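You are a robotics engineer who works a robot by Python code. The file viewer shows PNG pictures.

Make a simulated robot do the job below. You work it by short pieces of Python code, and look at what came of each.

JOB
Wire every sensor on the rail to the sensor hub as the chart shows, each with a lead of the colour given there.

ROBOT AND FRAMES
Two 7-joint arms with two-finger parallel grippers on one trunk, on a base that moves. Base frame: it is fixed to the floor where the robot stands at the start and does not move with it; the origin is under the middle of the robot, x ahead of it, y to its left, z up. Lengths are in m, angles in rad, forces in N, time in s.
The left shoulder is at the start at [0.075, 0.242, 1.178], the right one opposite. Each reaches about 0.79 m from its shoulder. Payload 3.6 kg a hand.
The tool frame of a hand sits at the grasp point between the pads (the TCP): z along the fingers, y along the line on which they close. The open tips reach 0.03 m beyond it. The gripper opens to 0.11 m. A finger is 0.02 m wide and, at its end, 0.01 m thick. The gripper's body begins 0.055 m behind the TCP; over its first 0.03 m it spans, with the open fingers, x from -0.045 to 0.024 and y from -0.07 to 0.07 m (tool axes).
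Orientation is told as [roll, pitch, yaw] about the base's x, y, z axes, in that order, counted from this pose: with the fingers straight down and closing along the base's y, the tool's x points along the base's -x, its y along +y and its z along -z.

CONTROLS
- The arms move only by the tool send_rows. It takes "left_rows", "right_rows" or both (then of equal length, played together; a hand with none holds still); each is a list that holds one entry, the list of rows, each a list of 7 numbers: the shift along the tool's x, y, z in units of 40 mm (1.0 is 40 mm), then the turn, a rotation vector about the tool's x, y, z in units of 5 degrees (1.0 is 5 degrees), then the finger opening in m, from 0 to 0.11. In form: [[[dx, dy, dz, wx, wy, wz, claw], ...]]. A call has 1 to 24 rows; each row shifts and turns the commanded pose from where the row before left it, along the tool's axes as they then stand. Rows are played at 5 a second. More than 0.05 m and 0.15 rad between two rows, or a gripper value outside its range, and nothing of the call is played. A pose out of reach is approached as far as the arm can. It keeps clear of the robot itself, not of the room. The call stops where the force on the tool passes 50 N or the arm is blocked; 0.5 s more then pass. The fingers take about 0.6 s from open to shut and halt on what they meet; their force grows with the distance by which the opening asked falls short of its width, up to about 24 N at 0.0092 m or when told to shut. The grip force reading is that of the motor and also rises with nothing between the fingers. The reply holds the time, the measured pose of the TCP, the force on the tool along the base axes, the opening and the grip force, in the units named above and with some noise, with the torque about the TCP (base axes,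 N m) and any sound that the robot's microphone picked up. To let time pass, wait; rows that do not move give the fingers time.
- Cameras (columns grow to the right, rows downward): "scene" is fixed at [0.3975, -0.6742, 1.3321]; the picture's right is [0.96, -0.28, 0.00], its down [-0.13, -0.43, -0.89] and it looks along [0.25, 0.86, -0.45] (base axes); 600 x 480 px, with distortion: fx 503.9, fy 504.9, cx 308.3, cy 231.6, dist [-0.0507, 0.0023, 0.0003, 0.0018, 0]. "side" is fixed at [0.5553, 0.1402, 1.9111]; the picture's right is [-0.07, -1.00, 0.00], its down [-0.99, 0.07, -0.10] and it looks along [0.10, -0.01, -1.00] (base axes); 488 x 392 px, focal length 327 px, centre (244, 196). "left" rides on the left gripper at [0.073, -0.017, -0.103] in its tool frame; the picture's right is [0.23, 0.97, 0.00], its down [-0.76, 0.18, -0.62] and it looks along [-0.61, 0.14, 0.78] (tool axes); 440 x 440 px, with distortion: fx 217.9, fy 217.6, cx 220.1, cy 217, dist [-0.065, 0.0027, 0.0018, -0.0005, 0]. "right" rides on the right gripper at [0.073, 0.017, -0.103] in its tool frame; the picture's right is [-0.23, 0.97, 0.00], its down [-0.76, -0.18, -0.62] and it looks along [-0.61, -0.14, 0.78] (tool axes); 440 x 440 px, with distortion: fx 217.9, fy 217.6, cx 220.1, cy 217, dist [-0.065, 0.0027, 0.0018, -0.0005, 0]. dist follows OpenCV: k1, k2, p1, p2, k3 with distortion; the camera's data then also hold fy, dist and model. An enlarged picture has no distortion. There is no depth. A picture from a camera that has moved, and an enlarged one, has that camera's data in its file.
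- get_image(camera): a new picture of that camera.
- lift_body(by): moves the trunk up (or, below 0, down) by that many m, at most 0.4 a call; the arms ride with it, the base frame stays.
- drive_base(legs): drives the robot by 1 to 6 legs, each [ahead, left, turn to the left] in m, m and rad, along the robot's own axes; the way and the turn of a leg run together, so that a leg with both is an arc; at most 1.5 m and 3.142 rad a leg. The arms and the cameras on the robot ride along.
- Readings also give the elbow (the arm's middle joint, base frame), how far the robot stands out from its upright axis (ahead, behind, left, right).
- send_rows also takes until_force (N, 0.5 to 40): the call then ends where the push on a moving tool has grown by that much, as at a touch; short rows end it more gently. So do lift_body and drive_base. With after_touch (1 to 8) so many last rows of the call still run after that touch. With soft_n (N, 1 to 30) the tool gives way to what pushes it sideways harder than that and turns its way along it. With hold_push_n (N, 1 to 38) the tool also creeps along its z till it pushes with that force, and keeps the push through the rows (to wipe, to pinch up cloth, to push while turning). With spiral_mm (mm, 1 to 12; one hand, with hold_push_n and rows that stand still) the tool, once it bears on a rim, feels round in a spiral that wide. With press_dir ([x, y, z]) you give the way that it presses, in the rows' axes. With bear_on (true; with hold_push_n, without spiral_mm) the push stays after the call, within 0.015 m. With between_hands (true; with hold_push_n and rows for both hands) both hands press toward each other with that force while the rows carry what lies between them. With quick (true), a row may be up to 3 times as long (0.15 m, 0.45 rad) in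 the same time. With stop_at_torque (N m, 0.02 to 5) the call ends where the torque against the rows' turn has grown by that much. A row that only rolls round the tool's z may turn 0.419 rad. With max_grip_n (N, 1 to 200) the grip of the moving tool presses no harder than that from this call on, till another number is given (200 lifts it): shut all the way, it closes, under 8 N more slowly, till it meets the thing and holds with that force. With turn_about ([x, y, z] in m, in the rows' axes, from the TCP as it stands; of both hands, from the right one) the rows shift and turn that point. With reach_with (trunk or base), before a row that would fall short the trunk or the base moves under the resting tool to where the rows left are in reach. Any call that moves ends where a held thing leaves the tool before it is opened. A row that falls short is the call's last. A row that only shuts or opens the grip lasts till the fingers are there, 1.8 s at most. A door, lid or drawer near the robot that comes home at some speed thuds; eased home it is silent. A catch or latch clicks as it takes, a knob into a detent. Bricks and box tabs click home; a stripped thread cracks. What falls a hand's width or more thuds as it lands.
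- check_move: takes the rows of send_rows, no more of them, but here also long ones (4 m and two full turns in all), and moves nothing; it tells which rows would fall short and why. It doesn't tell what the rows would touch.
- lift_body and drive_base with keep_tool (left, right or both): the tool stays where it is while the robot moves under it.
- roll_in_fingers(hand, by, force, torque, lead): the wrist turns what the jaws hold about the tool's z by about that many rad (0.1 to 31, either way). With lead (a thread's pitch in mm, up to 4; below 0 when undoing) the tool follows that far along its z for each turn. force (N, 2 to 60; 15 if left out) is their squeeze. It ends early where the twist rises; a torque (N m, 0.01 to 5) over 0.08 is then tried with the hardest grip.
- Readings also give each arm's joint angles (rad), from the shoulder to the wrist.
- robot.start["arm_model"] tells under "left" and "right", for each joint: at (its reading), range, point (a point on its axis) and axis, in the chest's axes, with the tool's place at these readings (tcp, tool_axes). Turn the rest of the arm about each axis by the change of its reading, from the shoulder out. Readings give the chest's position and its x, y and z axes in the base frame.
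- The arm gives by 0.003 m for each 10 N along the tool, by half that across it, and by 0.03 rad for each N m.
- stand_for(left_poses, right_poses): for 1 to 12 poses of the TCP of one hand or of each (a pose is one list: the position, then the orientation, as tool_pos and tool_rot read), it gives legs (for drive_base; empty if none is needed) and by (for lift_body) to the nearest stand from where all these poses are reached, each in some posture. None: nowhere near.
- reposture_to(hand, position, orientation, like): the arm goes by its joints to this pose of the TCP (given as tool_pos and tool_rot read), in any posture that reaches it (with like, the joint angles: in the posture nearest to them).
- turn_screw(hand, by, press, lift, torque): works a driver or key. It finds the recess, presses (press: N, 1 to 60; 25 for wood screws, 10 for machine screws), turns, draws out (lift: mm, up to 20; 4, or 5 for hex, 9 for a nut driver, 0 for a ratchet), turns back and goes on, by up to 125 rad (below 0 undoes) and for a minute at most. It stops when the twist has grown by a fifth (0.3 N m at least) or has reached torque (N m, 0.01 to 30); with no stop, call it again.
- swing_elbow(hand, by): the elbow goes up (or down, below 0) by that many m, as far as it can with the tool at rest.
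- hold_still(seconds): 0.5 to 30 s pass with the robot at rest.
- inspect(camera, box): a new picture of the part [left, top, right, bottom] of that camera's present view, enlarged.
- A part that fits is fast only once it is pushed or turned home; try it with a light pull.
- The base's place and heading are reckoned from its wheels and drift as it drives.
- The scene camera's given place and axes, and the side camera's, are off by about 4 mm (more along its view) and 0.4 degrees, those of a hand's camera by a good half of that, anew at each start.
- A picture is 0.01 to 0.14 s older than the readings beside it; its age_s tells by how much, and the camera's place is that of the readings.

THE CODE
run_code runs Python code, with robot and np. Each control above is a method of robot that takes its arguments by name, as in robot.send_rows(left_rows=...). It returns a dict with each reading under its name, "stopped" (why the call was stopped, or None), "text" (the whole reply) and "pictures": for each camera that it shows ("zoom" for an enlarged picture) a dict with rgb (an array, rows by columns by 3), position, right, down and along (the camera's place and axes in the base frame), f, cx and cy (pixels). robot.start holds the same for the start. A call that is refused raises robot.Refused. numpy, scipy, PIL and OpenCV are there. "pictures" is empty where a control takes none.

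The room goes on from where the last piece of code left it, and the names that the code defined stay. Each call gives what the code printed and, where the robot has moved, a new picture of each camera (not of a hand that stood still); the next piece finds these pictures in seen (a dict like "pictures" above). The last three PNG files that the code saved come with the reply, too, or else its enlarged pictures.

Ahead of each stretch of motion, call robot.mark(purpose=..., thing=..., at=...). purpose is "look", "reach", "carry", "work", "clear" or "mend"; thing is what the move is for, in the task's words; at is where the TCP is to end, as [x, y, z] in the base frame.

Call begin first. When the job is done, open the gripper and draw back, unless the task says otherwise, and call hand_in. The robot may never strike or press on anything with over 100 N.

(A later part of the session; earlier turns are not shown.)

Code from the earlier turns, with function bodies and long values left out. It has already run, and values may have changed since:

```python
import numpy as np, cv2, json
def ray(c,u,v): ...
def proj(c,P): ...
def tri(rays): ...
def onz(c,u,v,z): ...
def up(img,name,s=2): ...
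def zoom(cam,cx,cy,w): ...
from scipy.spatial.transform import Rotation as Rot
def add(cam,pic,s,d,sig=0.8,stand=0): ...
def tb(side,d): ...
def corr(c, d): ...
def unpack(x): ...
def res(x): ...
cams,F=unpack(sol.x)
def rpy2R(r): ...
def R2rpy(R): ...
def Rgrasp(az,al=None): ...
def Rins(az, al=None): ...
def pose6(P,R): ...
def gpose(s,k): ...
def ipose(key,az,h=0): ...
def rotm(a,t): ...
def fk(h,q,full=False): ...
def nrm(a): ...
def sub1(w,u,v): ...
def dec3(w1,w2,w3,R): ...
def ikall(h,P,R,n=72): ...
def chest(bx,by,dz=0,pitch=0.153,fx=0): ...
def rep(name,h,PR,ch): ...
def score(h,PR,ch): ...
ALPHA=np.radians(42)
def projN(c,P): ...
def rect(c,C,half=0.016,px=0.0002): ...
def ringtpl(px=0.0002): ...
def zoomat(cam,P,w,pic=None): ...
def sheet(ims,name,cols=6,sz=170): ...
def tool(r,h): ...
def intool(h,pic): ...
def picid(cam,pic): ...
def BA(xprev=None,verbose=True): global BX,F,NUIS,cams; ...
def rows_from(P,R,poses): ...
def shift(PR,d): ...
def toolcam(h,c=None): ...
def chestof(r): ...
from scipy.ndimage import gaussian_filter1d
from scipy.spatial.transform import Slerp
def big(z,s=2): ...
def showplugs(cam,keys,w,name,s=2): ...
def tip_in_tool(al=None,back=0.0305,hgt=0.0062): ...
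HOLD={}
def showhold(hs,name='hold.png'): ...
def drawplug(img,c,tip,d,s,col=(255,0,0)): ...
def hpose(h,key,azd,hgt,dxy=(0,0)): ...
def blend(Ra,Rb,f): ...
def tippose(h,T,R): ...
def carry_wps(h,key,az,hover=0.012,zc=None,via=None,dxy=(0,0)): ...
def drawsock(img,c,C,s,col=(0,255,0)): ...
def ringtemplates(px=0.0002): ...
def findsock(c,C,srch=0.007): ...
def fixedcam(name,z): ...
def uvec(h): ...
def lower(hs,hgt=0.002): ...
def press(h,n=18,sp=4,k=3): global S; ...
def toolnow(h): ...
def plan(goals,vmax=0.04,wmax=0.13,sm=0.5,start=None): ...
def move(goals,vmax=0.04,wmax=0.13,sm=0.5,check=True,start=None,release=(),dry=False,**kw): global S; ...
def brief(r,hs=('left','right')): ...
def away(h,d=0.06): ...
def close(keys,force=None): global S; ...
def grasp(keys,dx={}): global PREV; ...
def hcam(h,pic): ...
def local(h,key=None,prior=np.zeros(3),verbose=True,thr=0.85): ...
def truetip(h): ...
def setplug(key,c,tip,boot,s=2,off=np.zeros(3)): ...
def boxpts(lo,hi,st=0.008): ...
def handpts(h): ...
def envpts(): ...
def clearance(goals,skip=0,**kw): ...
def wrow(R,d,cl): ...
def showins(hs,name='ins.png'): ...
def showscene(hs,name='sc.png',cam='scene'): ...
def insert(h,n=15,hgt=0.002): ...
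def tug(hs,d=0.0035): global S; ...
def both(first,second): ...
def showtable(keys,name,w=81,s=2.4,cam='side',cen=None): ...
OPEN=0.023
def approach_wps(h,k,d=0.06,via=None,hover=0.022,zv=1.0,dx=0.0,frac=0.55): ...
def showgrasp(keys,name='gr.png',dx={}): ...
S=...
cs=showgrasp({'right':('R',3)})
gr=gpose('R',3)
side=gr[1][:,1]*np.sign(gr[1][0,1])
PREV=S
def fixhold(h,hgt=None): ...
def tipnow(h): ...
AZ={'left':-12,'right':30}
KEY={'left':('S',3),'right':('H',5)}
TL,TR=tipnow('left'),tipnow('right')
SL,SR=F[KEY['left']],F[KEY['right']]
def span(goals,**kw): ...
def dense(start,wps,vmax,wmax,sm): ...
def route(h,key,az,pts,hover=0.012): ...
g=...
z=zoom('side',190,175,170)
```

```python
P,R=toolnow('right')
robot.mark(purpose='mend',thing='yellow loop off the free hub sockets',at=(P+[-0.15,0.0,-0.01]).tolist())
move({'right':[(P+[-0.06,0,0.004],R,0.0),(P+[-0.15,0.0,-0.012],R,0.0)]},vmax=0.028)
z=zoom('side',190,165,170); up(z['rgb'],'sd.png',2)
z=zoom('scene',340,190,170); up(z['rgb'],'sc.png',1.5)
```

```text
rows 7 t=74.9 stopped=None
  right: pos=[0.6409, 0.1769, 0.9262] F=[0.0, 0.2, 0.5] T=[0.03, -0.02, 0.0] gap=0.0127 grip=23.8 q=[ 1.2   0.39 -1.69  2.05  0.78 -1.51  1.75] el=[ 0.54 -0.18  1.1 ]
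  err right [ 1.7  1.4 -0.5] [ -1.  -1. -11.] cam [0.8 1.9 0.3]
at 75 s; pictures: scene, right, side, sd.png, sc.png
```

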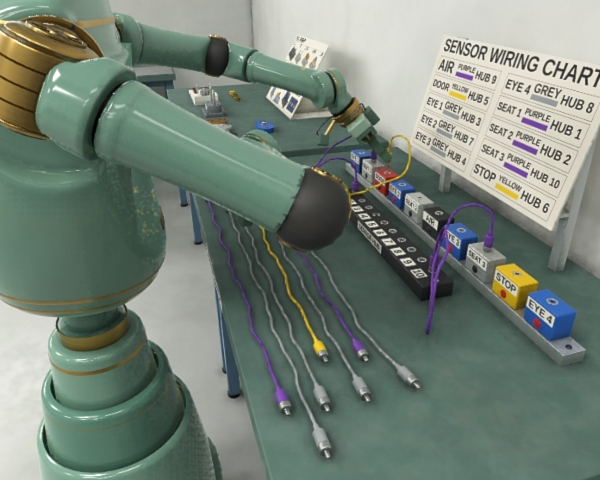

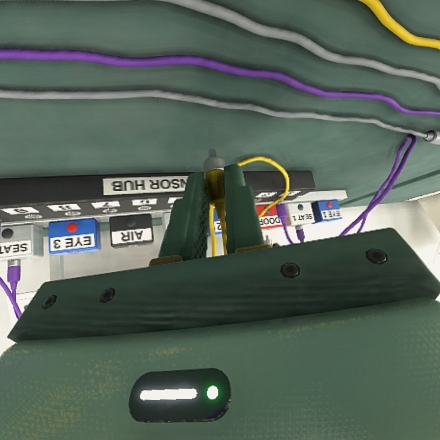

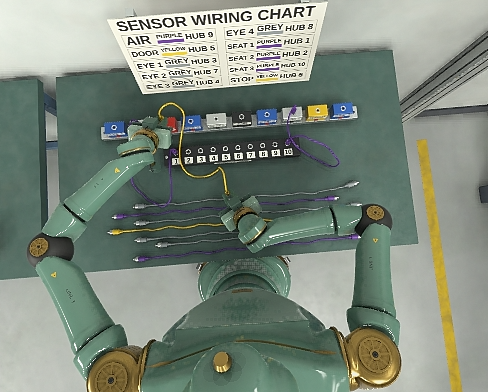

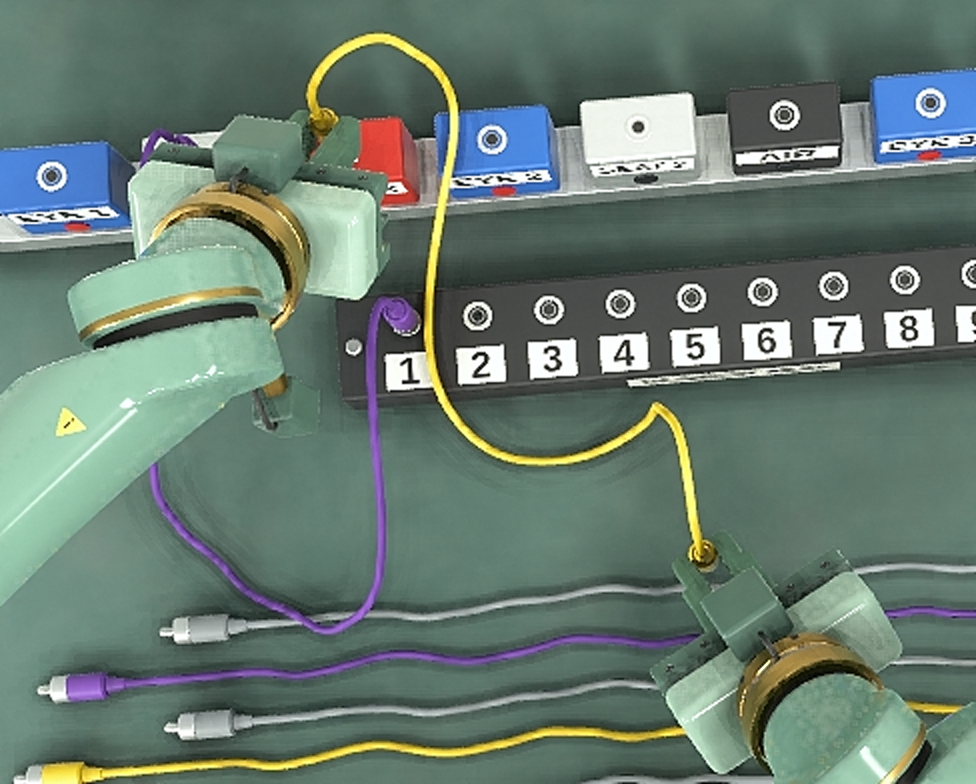

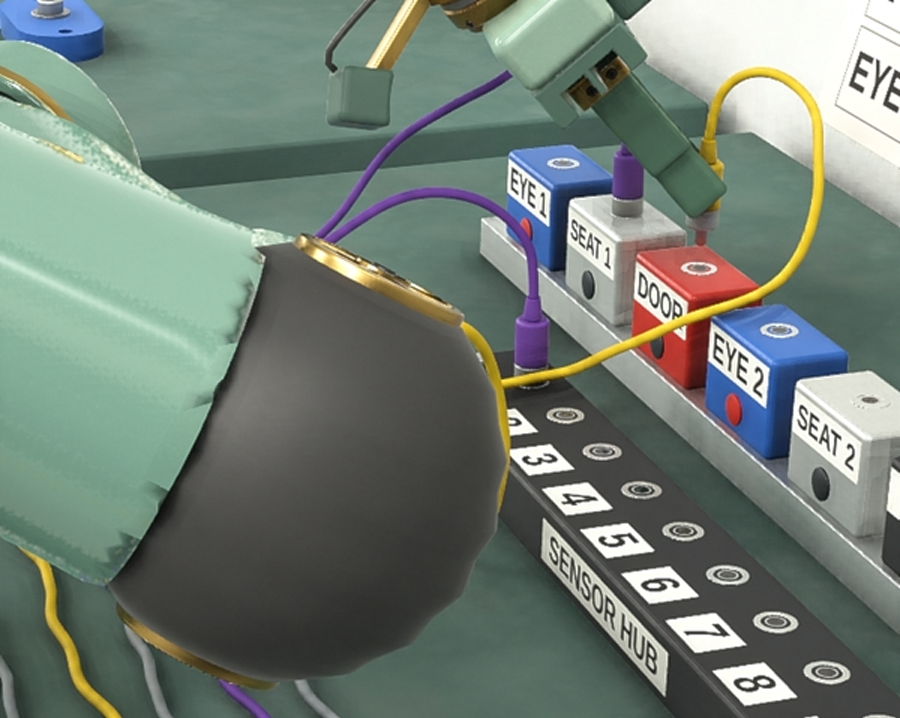

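```python
AZ['right']=48
g={'right':route('right',KEY['right'],AZ['right'],[([0.70,0.135,0.895],0.3),([0.775,0.115,0.90],0.8),([0.815,0.135,0.898],1),([0.812,0.17,0.895],1)])}
clearance(g,vmax=0.025)
robot.mark(purpose='carry',thing='yellow lead to hub 5',at=g['right'][-1][0].tolist())
move(g,vmax=0.025)
OFF={h:local(h,KEY[h]) for h in KEY}
z=zoom('side',190,165,170); up(z['rgb'],'sd.png',2)
z=zoom('scene',360,190,130); up(z['rgb'],'sc.png',1.5)
```

```text
hands [188, 197, 200, 199, 194, 192, 188, 178, 162, 143, 130, 124]
right env [87, 76, 66, 55, 40, 36, 36, 36, 34, 32, 30, 29]
right plugs [180, 160, 141, 121, 99, 77, 61, 57, 64, 79, 91, 97]
right table [50, 55, 59, 62, 64, 65, 66, 66, 64, 62, 60, 59]
rows 12 t=77.6 stopped=None
  right: pos=[0.7956, 0.173, 0.9384] F=[-0.4, -1.0, -0.1] T=[-0.05, 0.01, -0.01] gap=0.0127 grip=23.7 q=[ 1.46  0.35 -1.77  1.45  1.2  -0.71  0.73] el=[ 0.57 -0.16  1.17]
  err right [1.2 2.1 0.9] [-1. -0.  3.] cam [1.  1.9 2.2]
left [(('S', 3), 0.96)] 
   off [-0.2 -0.2 -0.3 -0.   0.  -0. ] +- [0.9 0.1 0.5] res 0.0 true tip-socket [-0.4  0.2 11.2]
right [(('H', 3), 0.93), (('H', 4), 0.96), (('H', 5), 0.98), (('H', 6), 0.98), (('S', 6), 0.9), (('H', 7), 0.97)] 
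   off [-0.4 -0.2 -0.5 -0.2  1.3 -0. ] +- [0.1 0.1 0.1] res 0.4 true tip-socket [ 0.8  1.8 12.6]
at 78 s; pictures: scene, right, side, sd.png, sc.png
```

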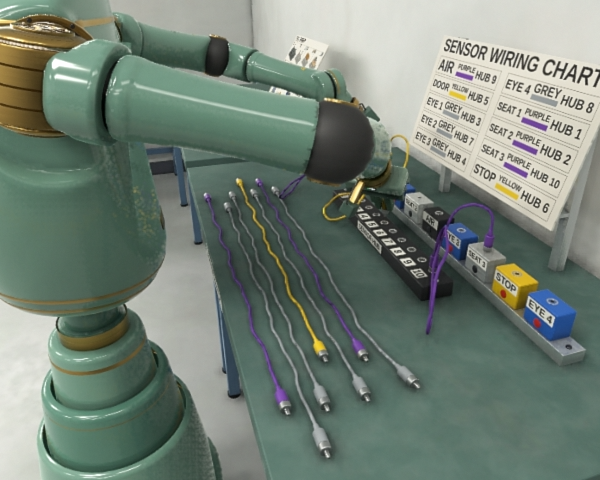

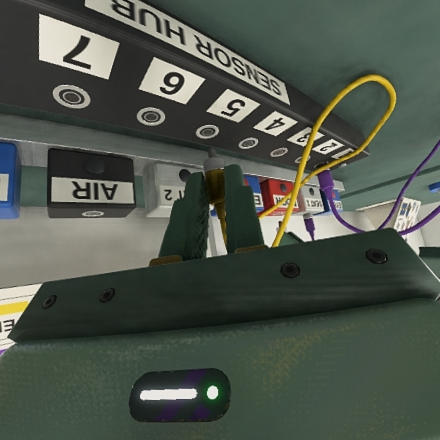

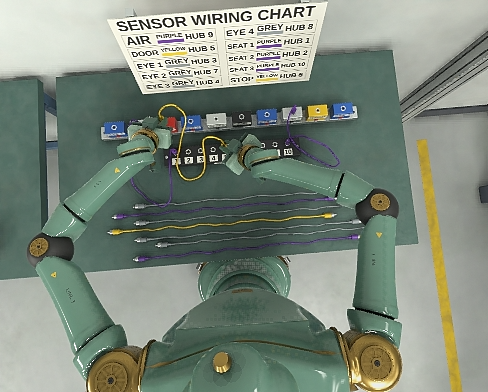

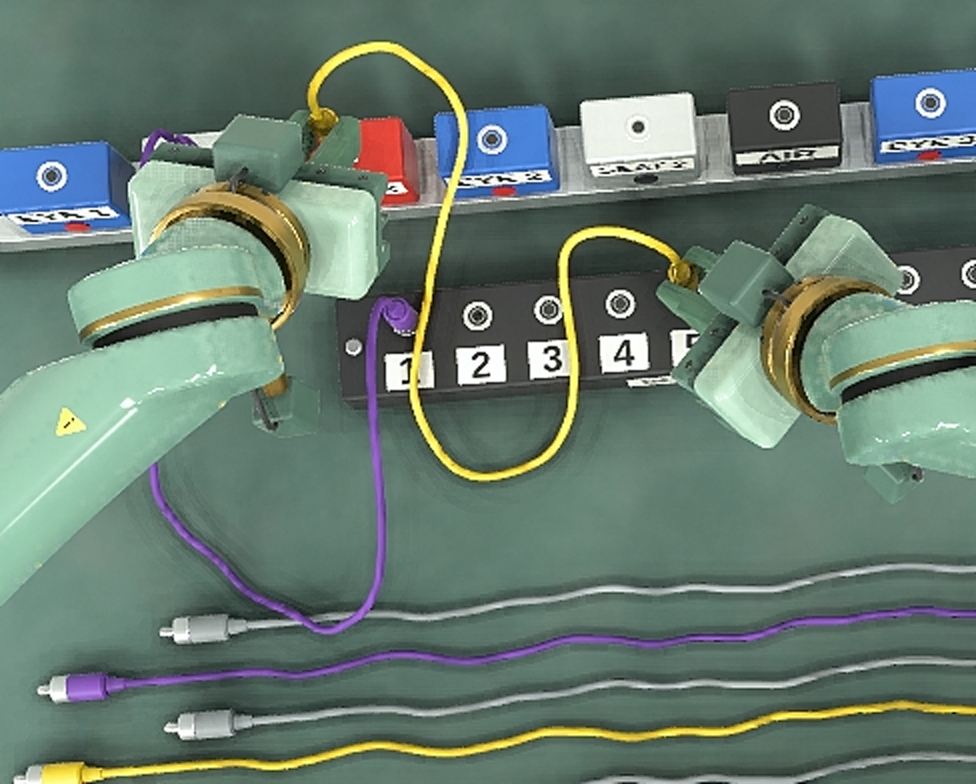

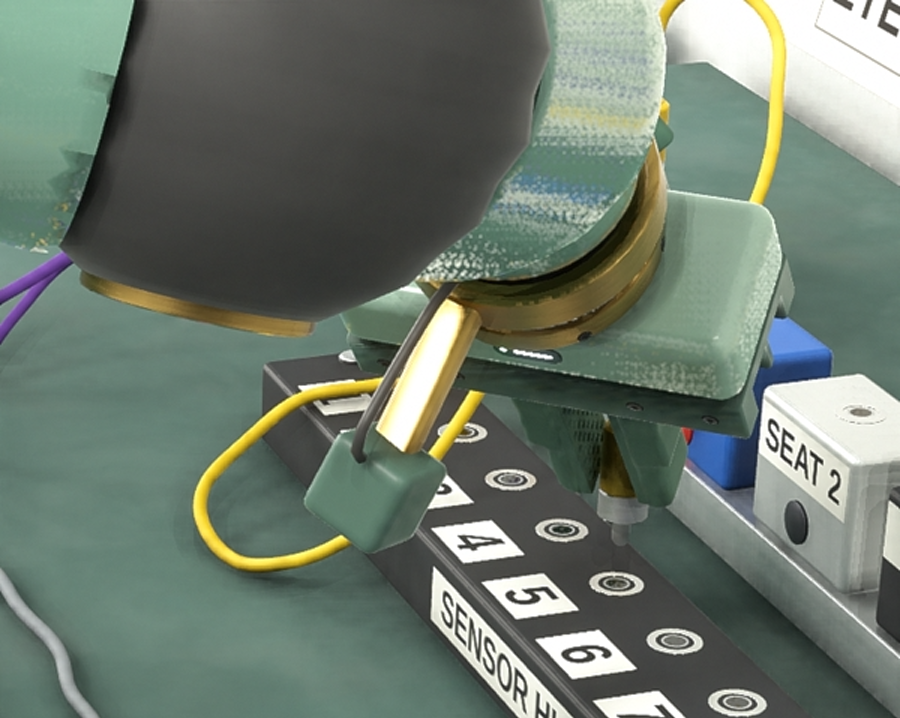

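```python
def tug(hs,d=0.003):
    global S
    rows={}; b={}
    robot.mark(purpose='work',thing='light pull on the seated plugs',at=S[hs[0]+'_tool_pos'])
    for h in hs:
        P,R=tool(S,h); b[h]=P; rows[h+'_rows']=[[wrow(R,[0,0,d],0.0),[0]*7,[0]*7]]
    S=robot.send_rows(**rows); brief(S,tuple(hs))
    for h in hs: print('  rose',h,((tool(S,h)[0]-b[h])*1000).round(1))
print(both('right','left'))
showins(['left','right'])
cR=showtable([('R',k) for k in range(4,11)],'R.png')
cL=showtable([('L',k) for k in range(4,11)],'L.png')
```

```text
rows 2 t=78.3 stopped=None
  right: pos=[0.793, 0.1705, 0.9278] F=[-0.6, -0.2, -0.1] T=[-0.03, 0.02, 0.01] gap=0.0127 grip=23.7 q=[ 1.45  0.35 -1.79  1.45  1.18 -0.68  0.74] el=[ 0.57 -0.16  1.17]
  err right [-1.8 -0.6 -0.2] [-0.  1.  4.] cam [-0.8  1.3  0.3]
  before press [-1.7 -0.2  1.9]
t=81.6 stopped=stopped in row 3 (right hand): it sank and bears again, or is held from two sides; the commanded pose is now the measured one
  right: pos=[0.793, 0.1688, 0.9164] F=[1.2, -0.8, 1.9] T=[-0.01, -0.01, 0.0] gap=0.0127 grip=23.6 q=[ 1.4   0.36 -1.78  1.44  1.09 -0.64  0.75] el=[ 0.57 -0.16  1.15]
  the right tool went since the first touch: [-0.0006, -0.0007, -0.0073]
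  heard: snap
   right tip-socket [-0.8 -1.  -8.6]
left [(('S', 3), 0.96)] 
   off [-0.2 -0.2 -0.4  0.   0.   0. ] +- [0.9 0.1 0.5] res 0.0 true tip-socket [-0.8  0.2 11.6]
rows 2 t=82.2 stopped=None
  left: pos=[0.8737, 0.3716, 0.9638] F=[-0.7, -0.2, -1.2] T=[-0.03, 0.05, -0.02] gap=0.0126 grip=24.2 q=[ 1.39  0.68 -1.56  1.44  1.1  -0.93  1.07] el=[0.53 0.57 1.17]
  err left [ 0.5 -0.1  0.1] [-0. -0. -4.] cam [0.3 0.3 0.5]
  before press [ 0.5 -0.1  2.2]
t=85.8 stopped=stopped in row 3 (left hand): it sank and bears again, or is held from two sides; the commanded pose is now the measured one
  left: pos=[0.871, 0.3712, 0.9519] F=[0.1, 0.1, 0.8] T=[-0.04, 0.02, 0.02] gap=0.0126 grip=24.1 q=[ 1.34  0.69 -1.54  1.45  1.   -0.89  1.1 ] el=[0.52 0.58 1.16]
  the left tool went since the first touch: [-0.0011, 0.0002, -0.0068]
  heard: snap
   left tip-socket [-0.5 -0.9 -8.9]
t=86.5 stopped=None
  right: pos=[0.7933, 0.169, 0.9165] F=[-2.7, 0.5, -6.4] T=[-0.11, 0.14, 0.06] gap=0.0127 grip=23.4 q=[ 1.4   0.36 -1.78  1.44  1.1  -0.64  0.74] el=[ 0.57 -0.16  1.15]
  left: pos=[0.8712, 0.3712, 0.952] F=[-2.1, -0.8, -3.4] T=[0.0, 0.16, -0.02] gap=0.0126 grip=24.6 q=[ 1.35  0.69 -1.54  1.45  1.01 -0.9   1.1 ] el=[0.53 0.58 1.16]
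  rose right [0.3 0.2 0.1]
  rose left [0.2 0.  0.1]
True
at 87 s; pictures: scene, right, left, side, ins.png, R.png, L.png
```

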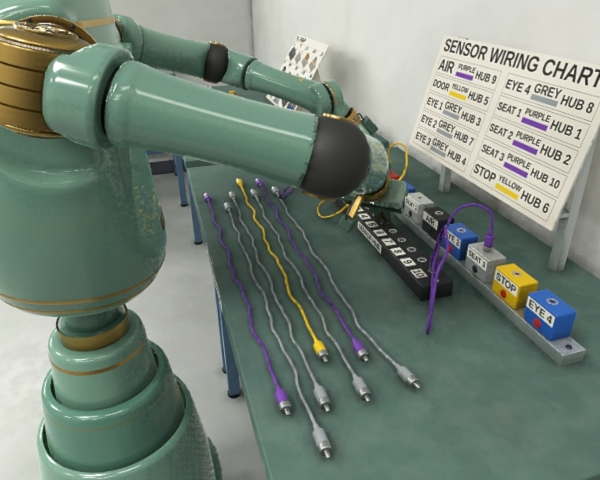

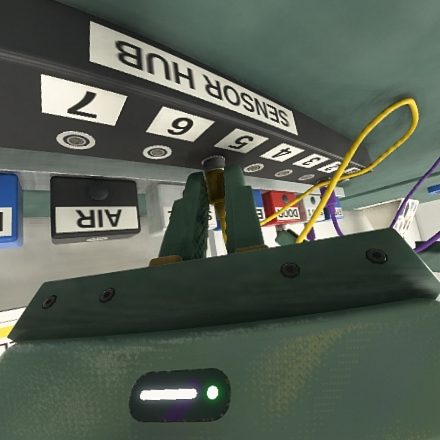

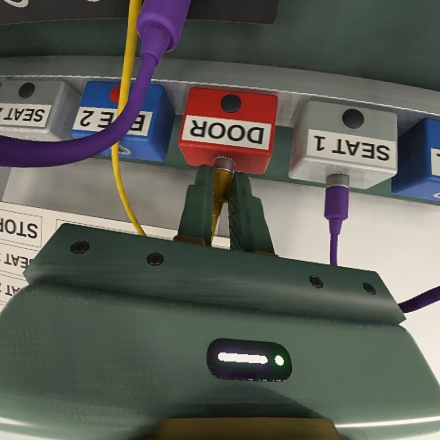

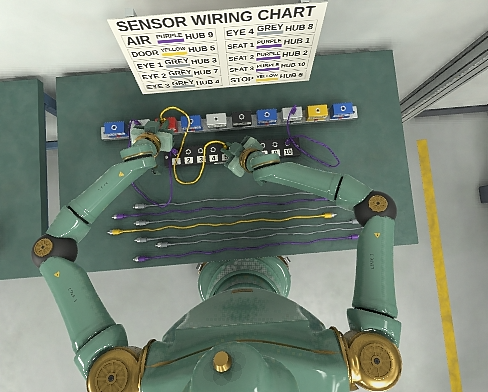

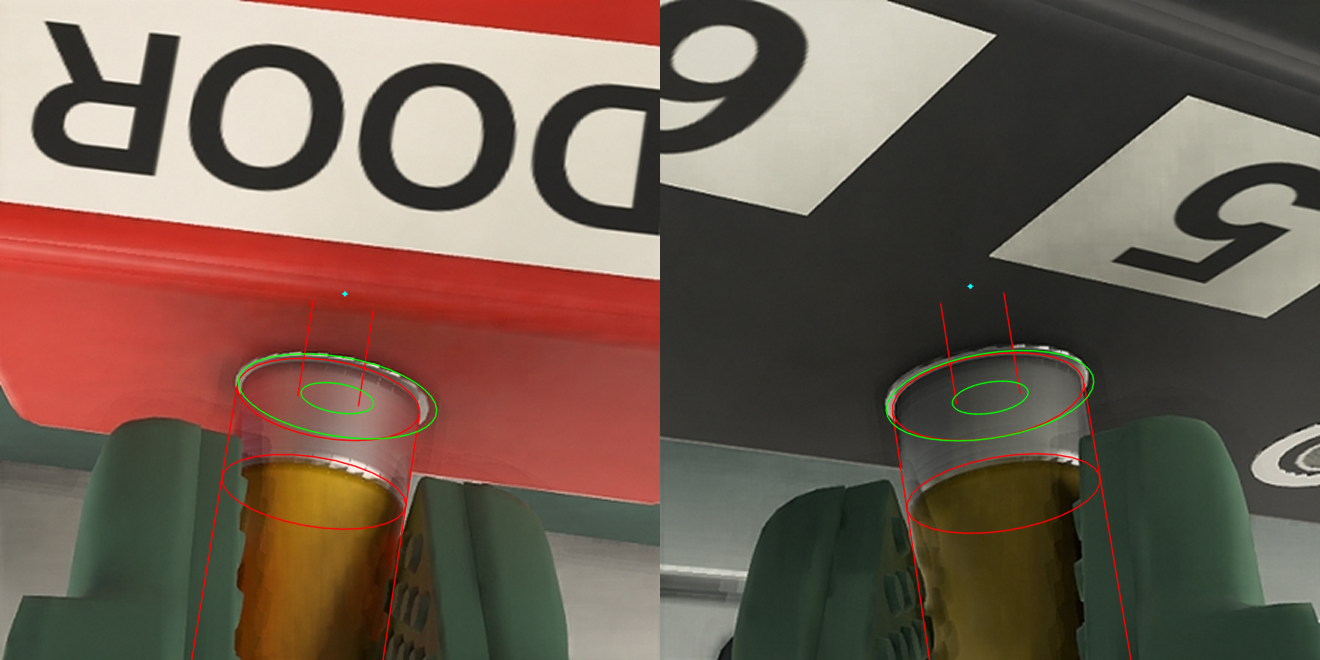

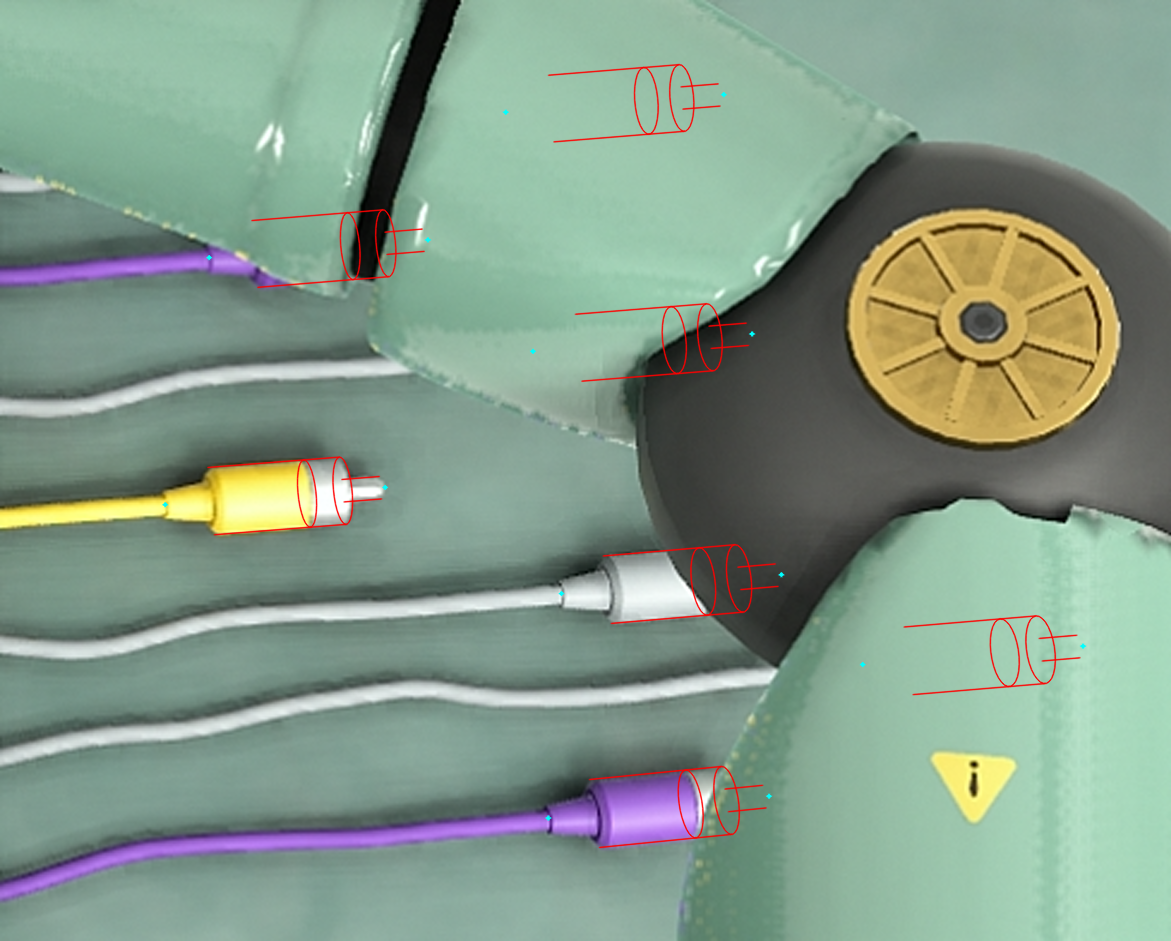

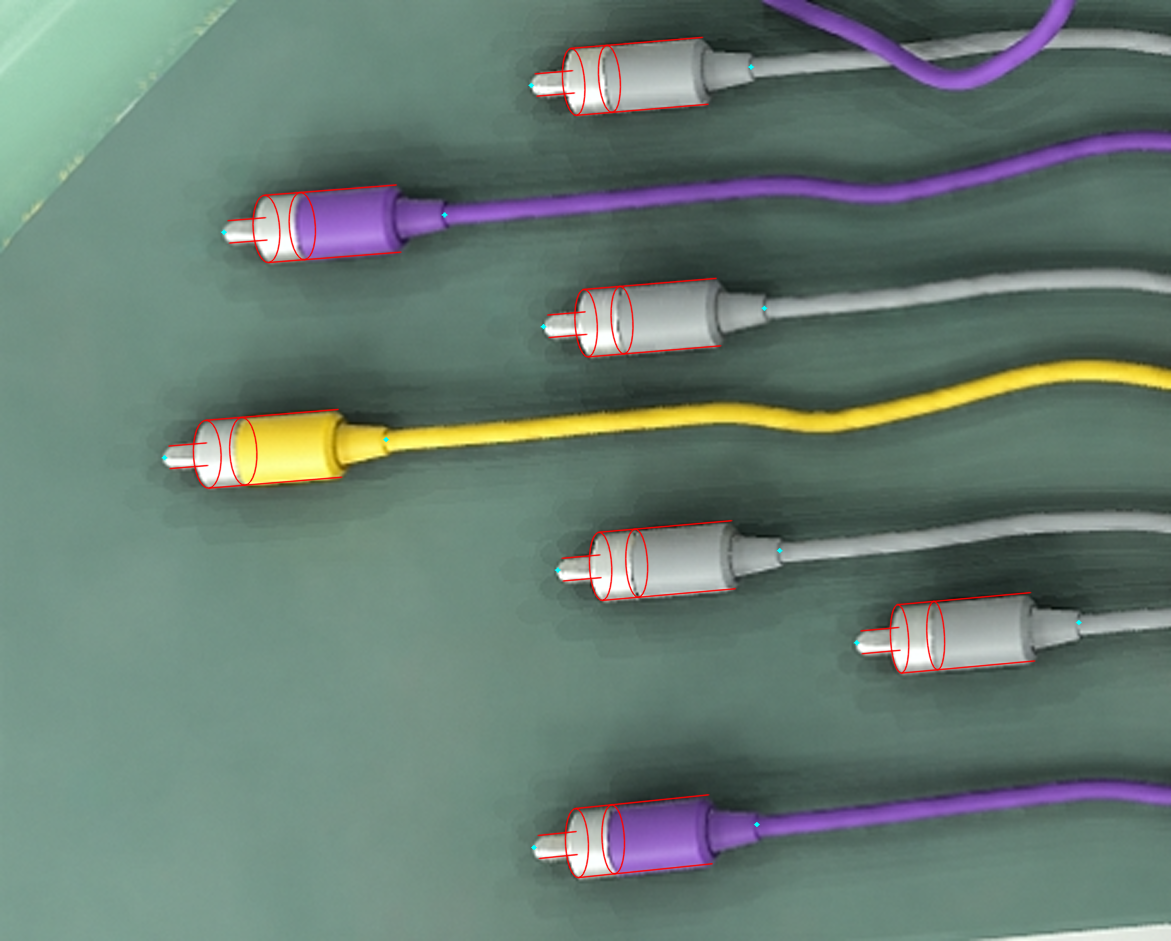

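```python
z=zoom('side',190,145,110); up(z['rgb'],'sd.png',2.2)
z=zoom('left',130,130,150); up(z['rgb'],'l.png',2)
cS=fixedcam('scene',zoom('scene',400,375,100)); up(cS['rgb'],'sc.png',1.5)
```

```text
at 87 s; pictures: sd.png, l.png, sc.png
```

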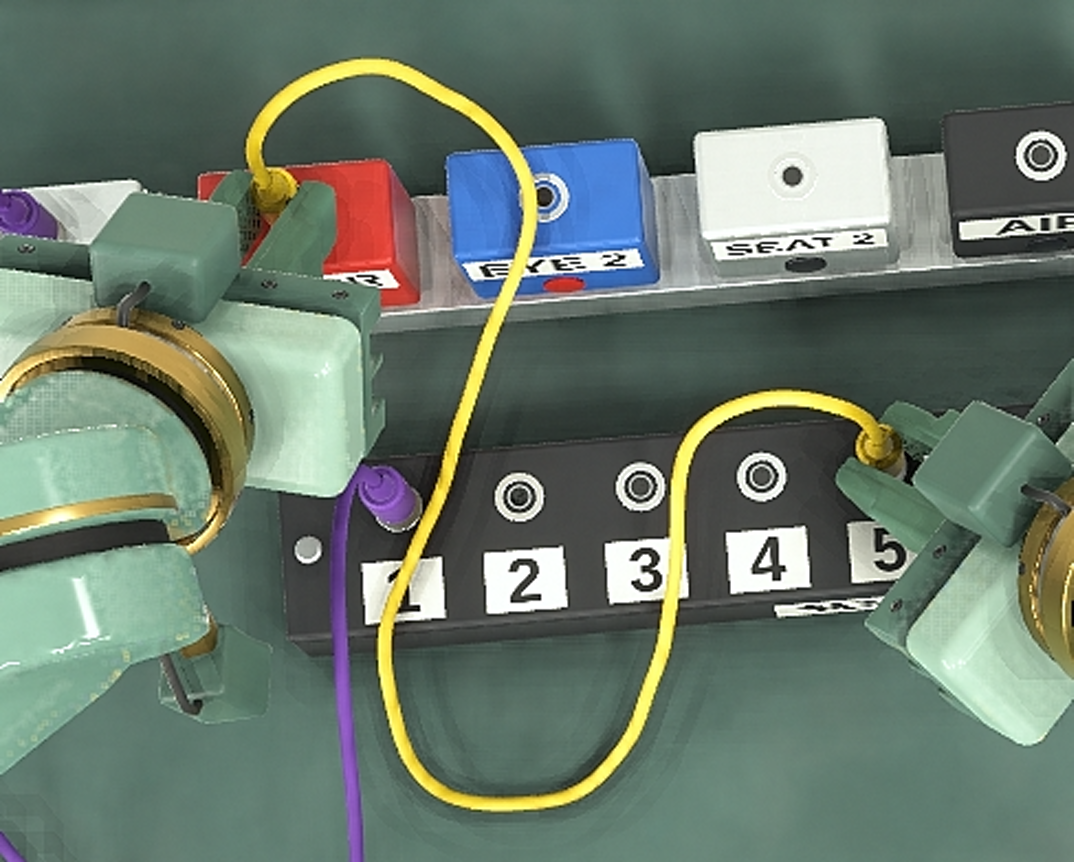

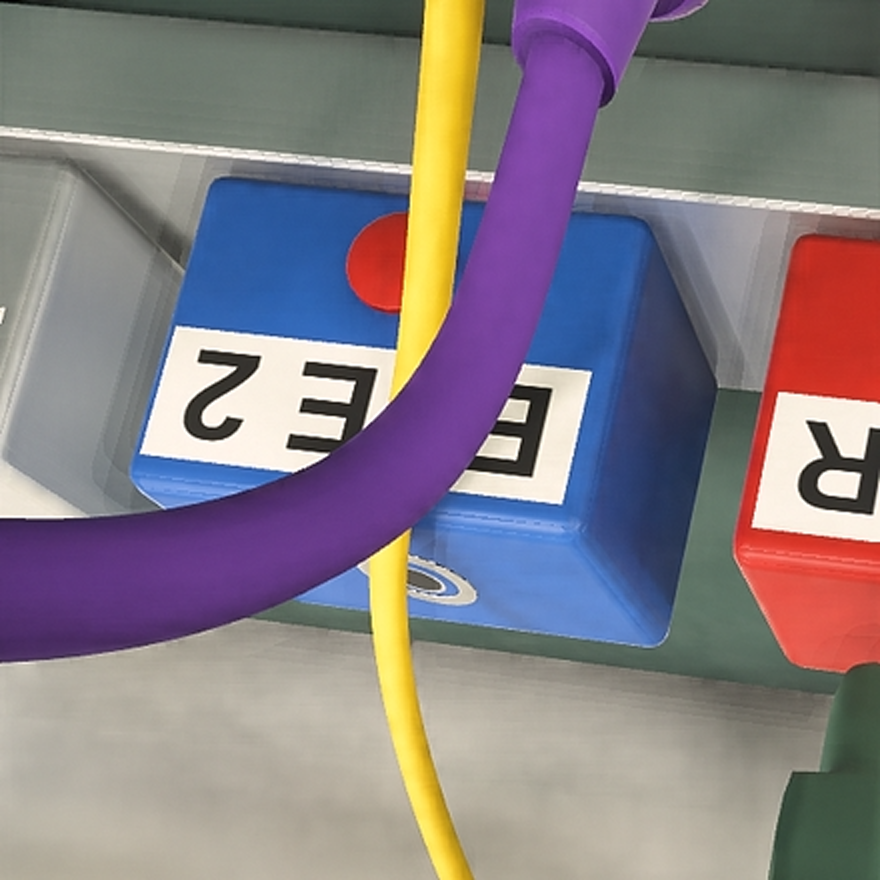

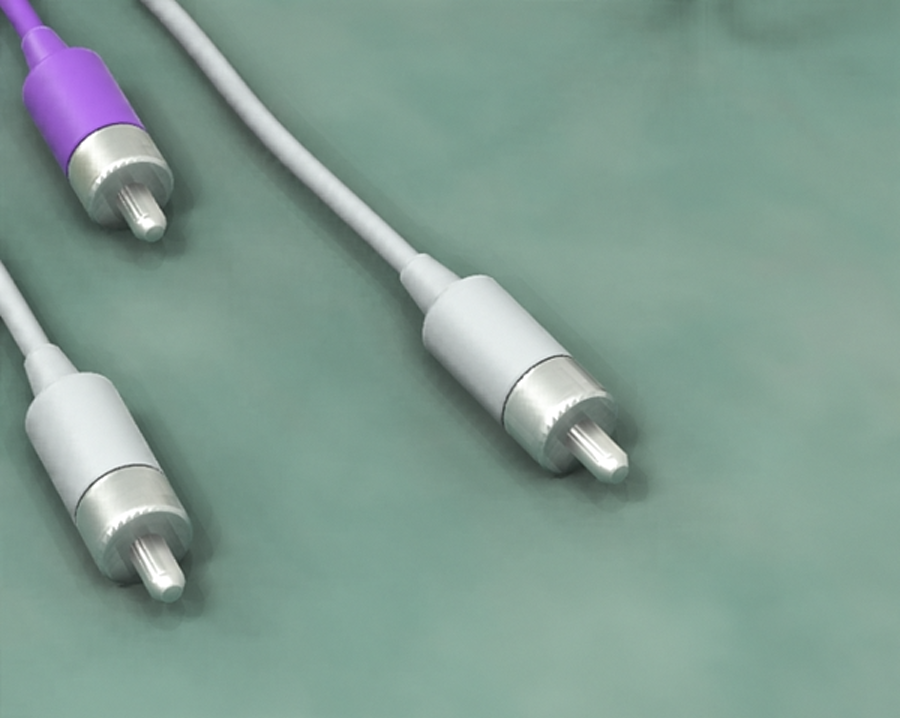

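```python
setplug(('R',4),cS,(620,473),(413,262),1.5)
def tip_in_tool(al=None,back=0.0305,hgt=0.0062):
    al=ALPHA if al is None else al
    p=np.array([np.sin(al),0,np.cos(al)]); u=np.array([np.cos(al),0,-np.sin(al)])
    return np.array([-0.0096,0,0.0295])+back*p+hgt*u
g={'left':approach_wps('left',('L',4),0.08,via=(0.72,0.43),zv=1.03,frac=0.5),'right':approach_wps('right',('R',4),0.06,via=(0.66,-0.02),zv=0.99,frac=0.5)}
clearance(g)
robot.mark(purpose='clear',thing='yellow lead in DOOR and hub 5; on to the first grey lead',at=g['left'][-1][0].tolist())
move(g,release=('left','right'))
cs=showgrasp({'left':('L',4),'right':('R',4)})
z=zoom('side',190,150,150); up(z['rgb'],'sd.png',2)
```

```text
('R', 4) len 0.0506 moved [17.7  2.5 -0. ] dir -78.7
hands [136, 155, 178, 202, 222, 240, 257, 275, 289, 302, 292, 276, 261, 247, 235, 226, 219, 219, 228, 234]
left env [24, 56, 79, 90, 99, 105, 108, 114, 119, 124, 124, 122, 120, 116, 115, 117, 107, 87, 67, 58]
left plugs [3, 38, 63, 66, 72, 80, 87, 98, 110, 124, 131, 133, 135, 138, 124, 110, 100, 93, 87, 84]
left table [89, 117, 131, 132, 133, 135, 137, 139, 142, 144, 136, 125, 114, 103, 93, 83, 74, 59, 36, 23]
right env [22, 44, 54, 58, 64, 72, 82, 92, 102, 109, 108, 104, 104, 109, 119, 117, 109, 99, 88, 83]
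right plugs [5, 30, 55, 80, 99, 94, 96, 103, 113, 123, 126, 130, 133, 126, 122, 121, 123, 122, 115, 112]
right table [52, 74, 83, 85, 88, 91, 95, 98, 103, 105, 100, 94, 88, 83, 78, 73, 68, 55, 34, 23]
rows 21 t=92.2 stopped=None
  left: pos=[0.6438, 0.4481, 0.9006] F=[-0.4, -0.2, -1.1] T=[0.02, 0.0, 0.0] gap=0.0226 grip=0.0 q=[ 1.56  0.5  -2.13  1.73  1.99 -2.27  0.63] el=[0.56 0.53 1.19]
  right: pos=[0.6643, -0.1908, 0.8988] F=[-0.4, 0.8, 1.0] T=[-0.02, -0.03, 0.01] gap=0.0227 grip=0.0 q=[ 1.57  0.69 -2.17  1.81  1.63 -2.11  0.3 ] el=[ 0.53 -0.26  1.2 ]
  err left [ 1.  -1.1  0.6] [ 0. -2.  1.] cam [ 1.4 -0.8  0.4]
  err right [ 0.7  1.1 -1.2] [ 2. -8. -3.] cam [-1.6  1.5 -1.1]
at 92 s; pictures: scene, right, left, side, gr.png, sd.png
```

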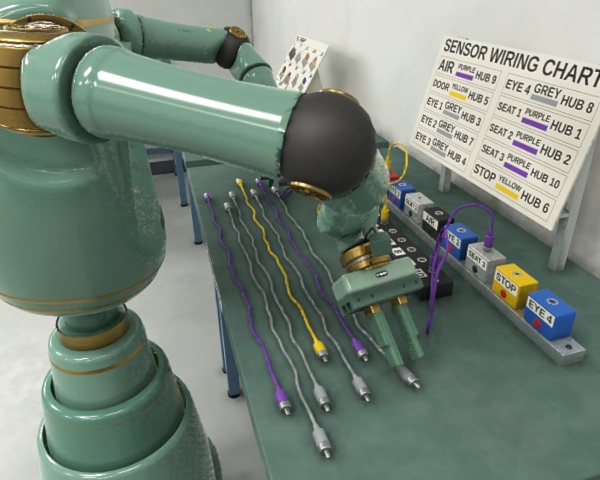

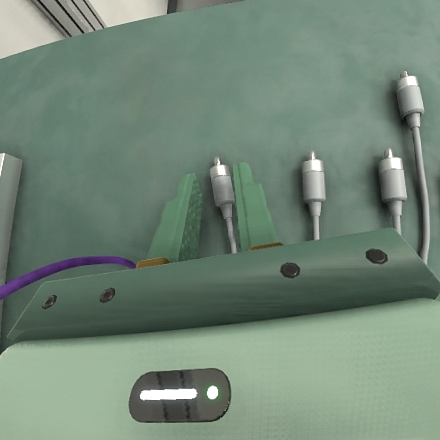

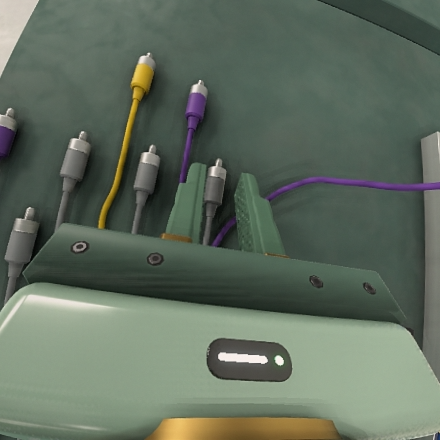

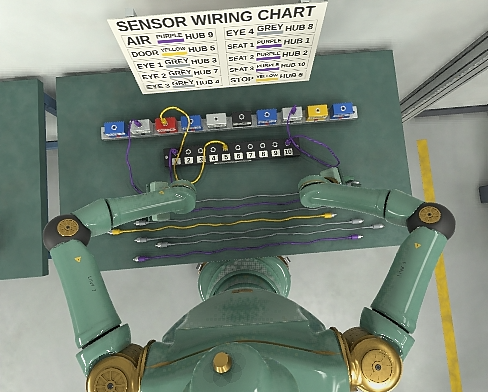

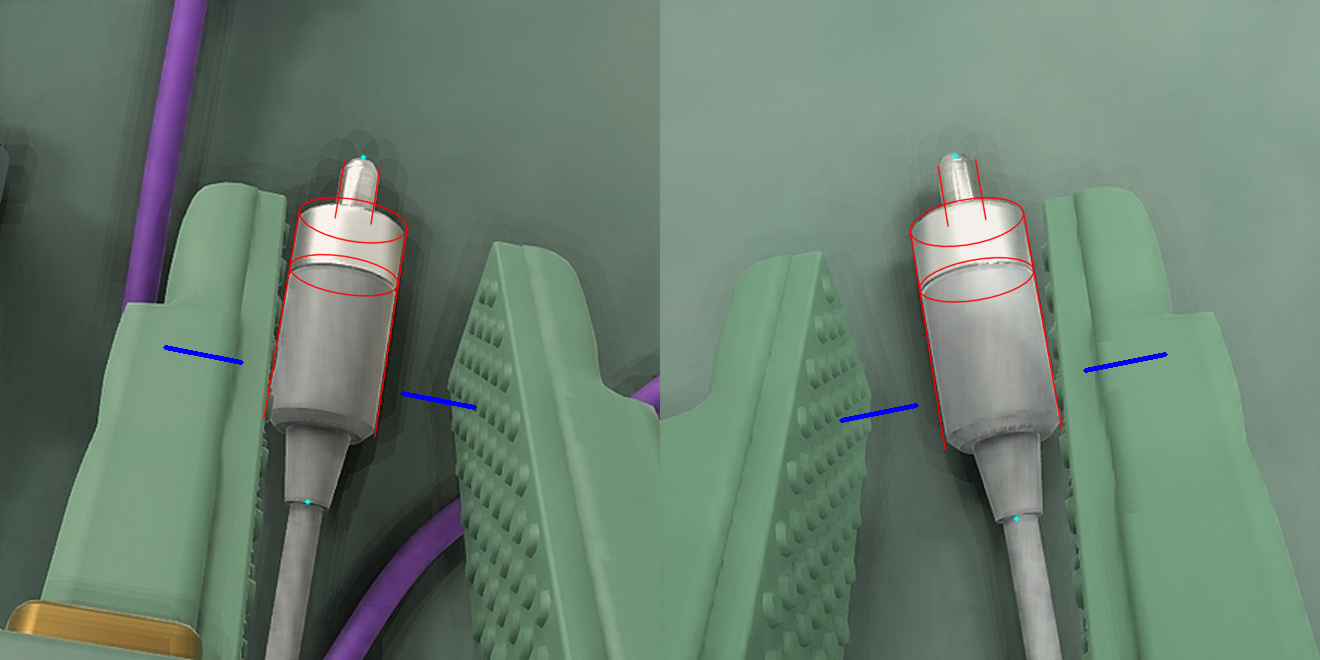

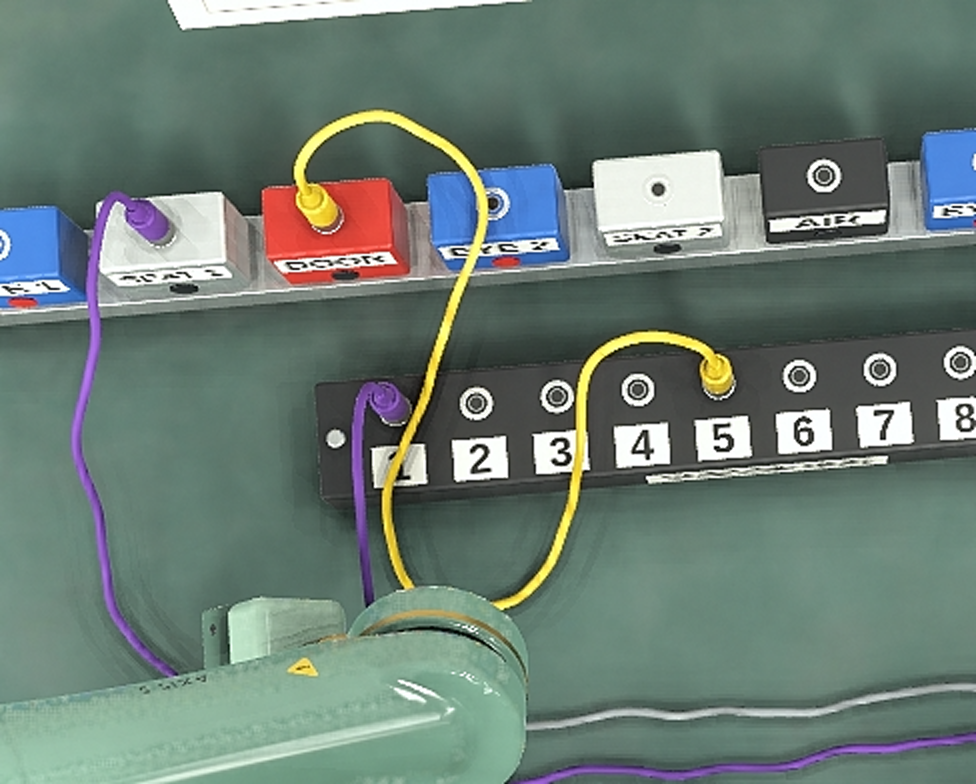

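```python
def grasp(keys,dx={},op={}):
    global PREV
    robot.mark(purpose='reach',thing='both plugs of the '+LEAD,at=gpose(*list(keys.values())[0])[0].tolist())
    move({h:[(*shift(gpose(*k),[dx.get(h,0),0,0.0002]),op.get(h,OPEN))] for h,k in keys.items()},vmax=0.012,check=False)
    PREV=S
    if S['stopped'] or any(S[h+'_wrist_force'][2]>7 or S[h+'_tool_pos'][2]>0.8802 for h in keys): print('CONTACT OR HIGH'); return False
    close(keys)
    for h in keys: fixhold(h,0.0069 if S[h+'_wrist_force'][2]>1.8 else None)
    showhold(list(keys)); return all(0.0118<S[h+'_finger_gap']<0.0135 for h in keys)
LEAD='grey lead for EYE 1'
if grasp({'left':('L',4),'right':('R',4)},dx={'left':0.001}):
    AZ={'left':-38,'right':15}; KEY={'left':('S',1),'right':('H',3)}
    TL,TR=tipnow('left'),tipnow('right'); SL,SR=F[KEY['left']],F[KEY['right']]
    g={'left':route('left',KEY['left'],AZ['left'],[(TL+[-0.005,0,0.025],0.02),(TL+[-0.06,0.0,0.04],0.12),([0.58,0.53,0.91],0.45),([0.68,0.555,0.925],0.85),([0.80,0.555,0.94],1),(SL+[-0.01,0.005,0.025],1)]),
       'right':route('right',KEY['right'],AZ['right'],[(TR+[0,0.01,0.03],0.02),(TR+[-0.02,0.05,0.04],0.2,2.5),([0.64,-0.04,0.90],0.5),([0.66,0.16,0.90],0.85),([0.73,0.275,0.90],1),(SR+[-0.01,0.016,0.016],1,2.2)])}
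    clearance(g,vmax=0.04); span(g,vmax=0.04); move(g,vmax=0.04,dry=True)
```

```text
rows 3 t=93.2 stopped=None
  left: pos=[0.6442, 0.4522, 0.8793] F=[0.9, -0.5, -0.2] T=[0.01, 0.02, 0.0] gap=0.0226 grip=0.1 q=[ 1.5   0.49 -2.12  1.67  1.92 -2.23  0.59] el=[0.55 0.53 1.18]
  right: pos=[0.6651, -0.1932, 0.8768] F=[-0.9, 0.5, 0.5] T=[0.02, 0.01, 0.0] gap=0.0227 grip=0.1 q=[ 1.52  0.68 -2.17  1.76  1.56 -2.06  0.26] el=[ 0.53 -0.26  1.19]
  err left [0.4 1.  1.1] [ 0. -2.  3.] cam [0.3 1.2 1.5]
  err right [ 1.1  0.7 -1.4] [ 4. -5.  4.] cam [0.3 1.5 1. ]
t=93.8 stopped=None
  left: pos=[0.6439, 0.4523, 0.8796] F=[0.0, 1.5, -0.1] T=[-0.02, 0.0, 0.01] gap=0.0127 grip=24.3 q=[ 1.5   0.49 -2.12  1.68  1.92 -2.24  0.59] el=[0.55 0.53 1.18]
  right: pos=[0.6638, -0.1946, 0.878] F=[-0.6, -0.3, 1.1] T=[0.03, -0.03, 0.02] gap=0.0125 grip=23.7 q=[ 1.52  0.68 -2.17  1.76  1.56 -2.06  0.26] el=[ 0.53 -0.26  1.18]
left tip in tool [ 0.0136 -0.0013  0.0482] dir [0.6689 0.0011 0.7433]
right tip in tool [0.016  0.0006 0.0475] dir [0.6727 0.0022 0.74  ]
left hgt 4.7 axial shift -0.7 edge -24.2
right hgt 6.9 axial shift 0.1 edge -20.0
hands [240, 249, 269, 292, 311, 327, 343, 361, 375, 372, 354, 335, 316, 295, 272, 247, 222, 199, 185, 176, 177, 180]
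left env [62, 96, 126, 145, 160, 176, 193, 205, 203, 199, 196, 193, 189, 178, 155, 124, 96, 71, 49, 38, 32, 28]
left plugs [90, 120, 150, 166, 181, 197, 214, 230, 240, 241, 236, 233, 227, 216, 197, 172, 147, 120, 92, 69, 58, 55]
left table [17, 35, 45, 50, 55, 59, 64, 70, 74, 77, 79, 82, 85, 89, 93, 97, 101, 105, 106, 104, 98, 93]
right env [81, 92, 103, 113, 120, 110, 102, 101, 104, 104, 102, 101, 100, 99, 94, 80, 66, 51, 37, 34, 31, 29]
right plugs [111, 119, 126, 131, 131, 130, 133, 138, 139, 138, 141, 151, 153, 136, 121, 101, 87, 84, 59, 42, 47, 42]
right table [18, 34, 39, 44, 47, 49, 52, 55, 59, 60, 60, 61, 62, 63, 65, 66, 66, 67, 66, 64, 61, 59]
span0 0.639 [0.633, 0.621, 0.612, 0.605, 0.589, 0.57, 0.551, 0.531, 0.51, 0.487, 0.463, 0.44, 0.418, 0.396, 0.372, 0.346, 0.321, 0.297, 0.282, 0.273, 0.274, 0.277]
22 every row is in reach
at 94 s; pictures: scene, right, left, side, hold.png
```

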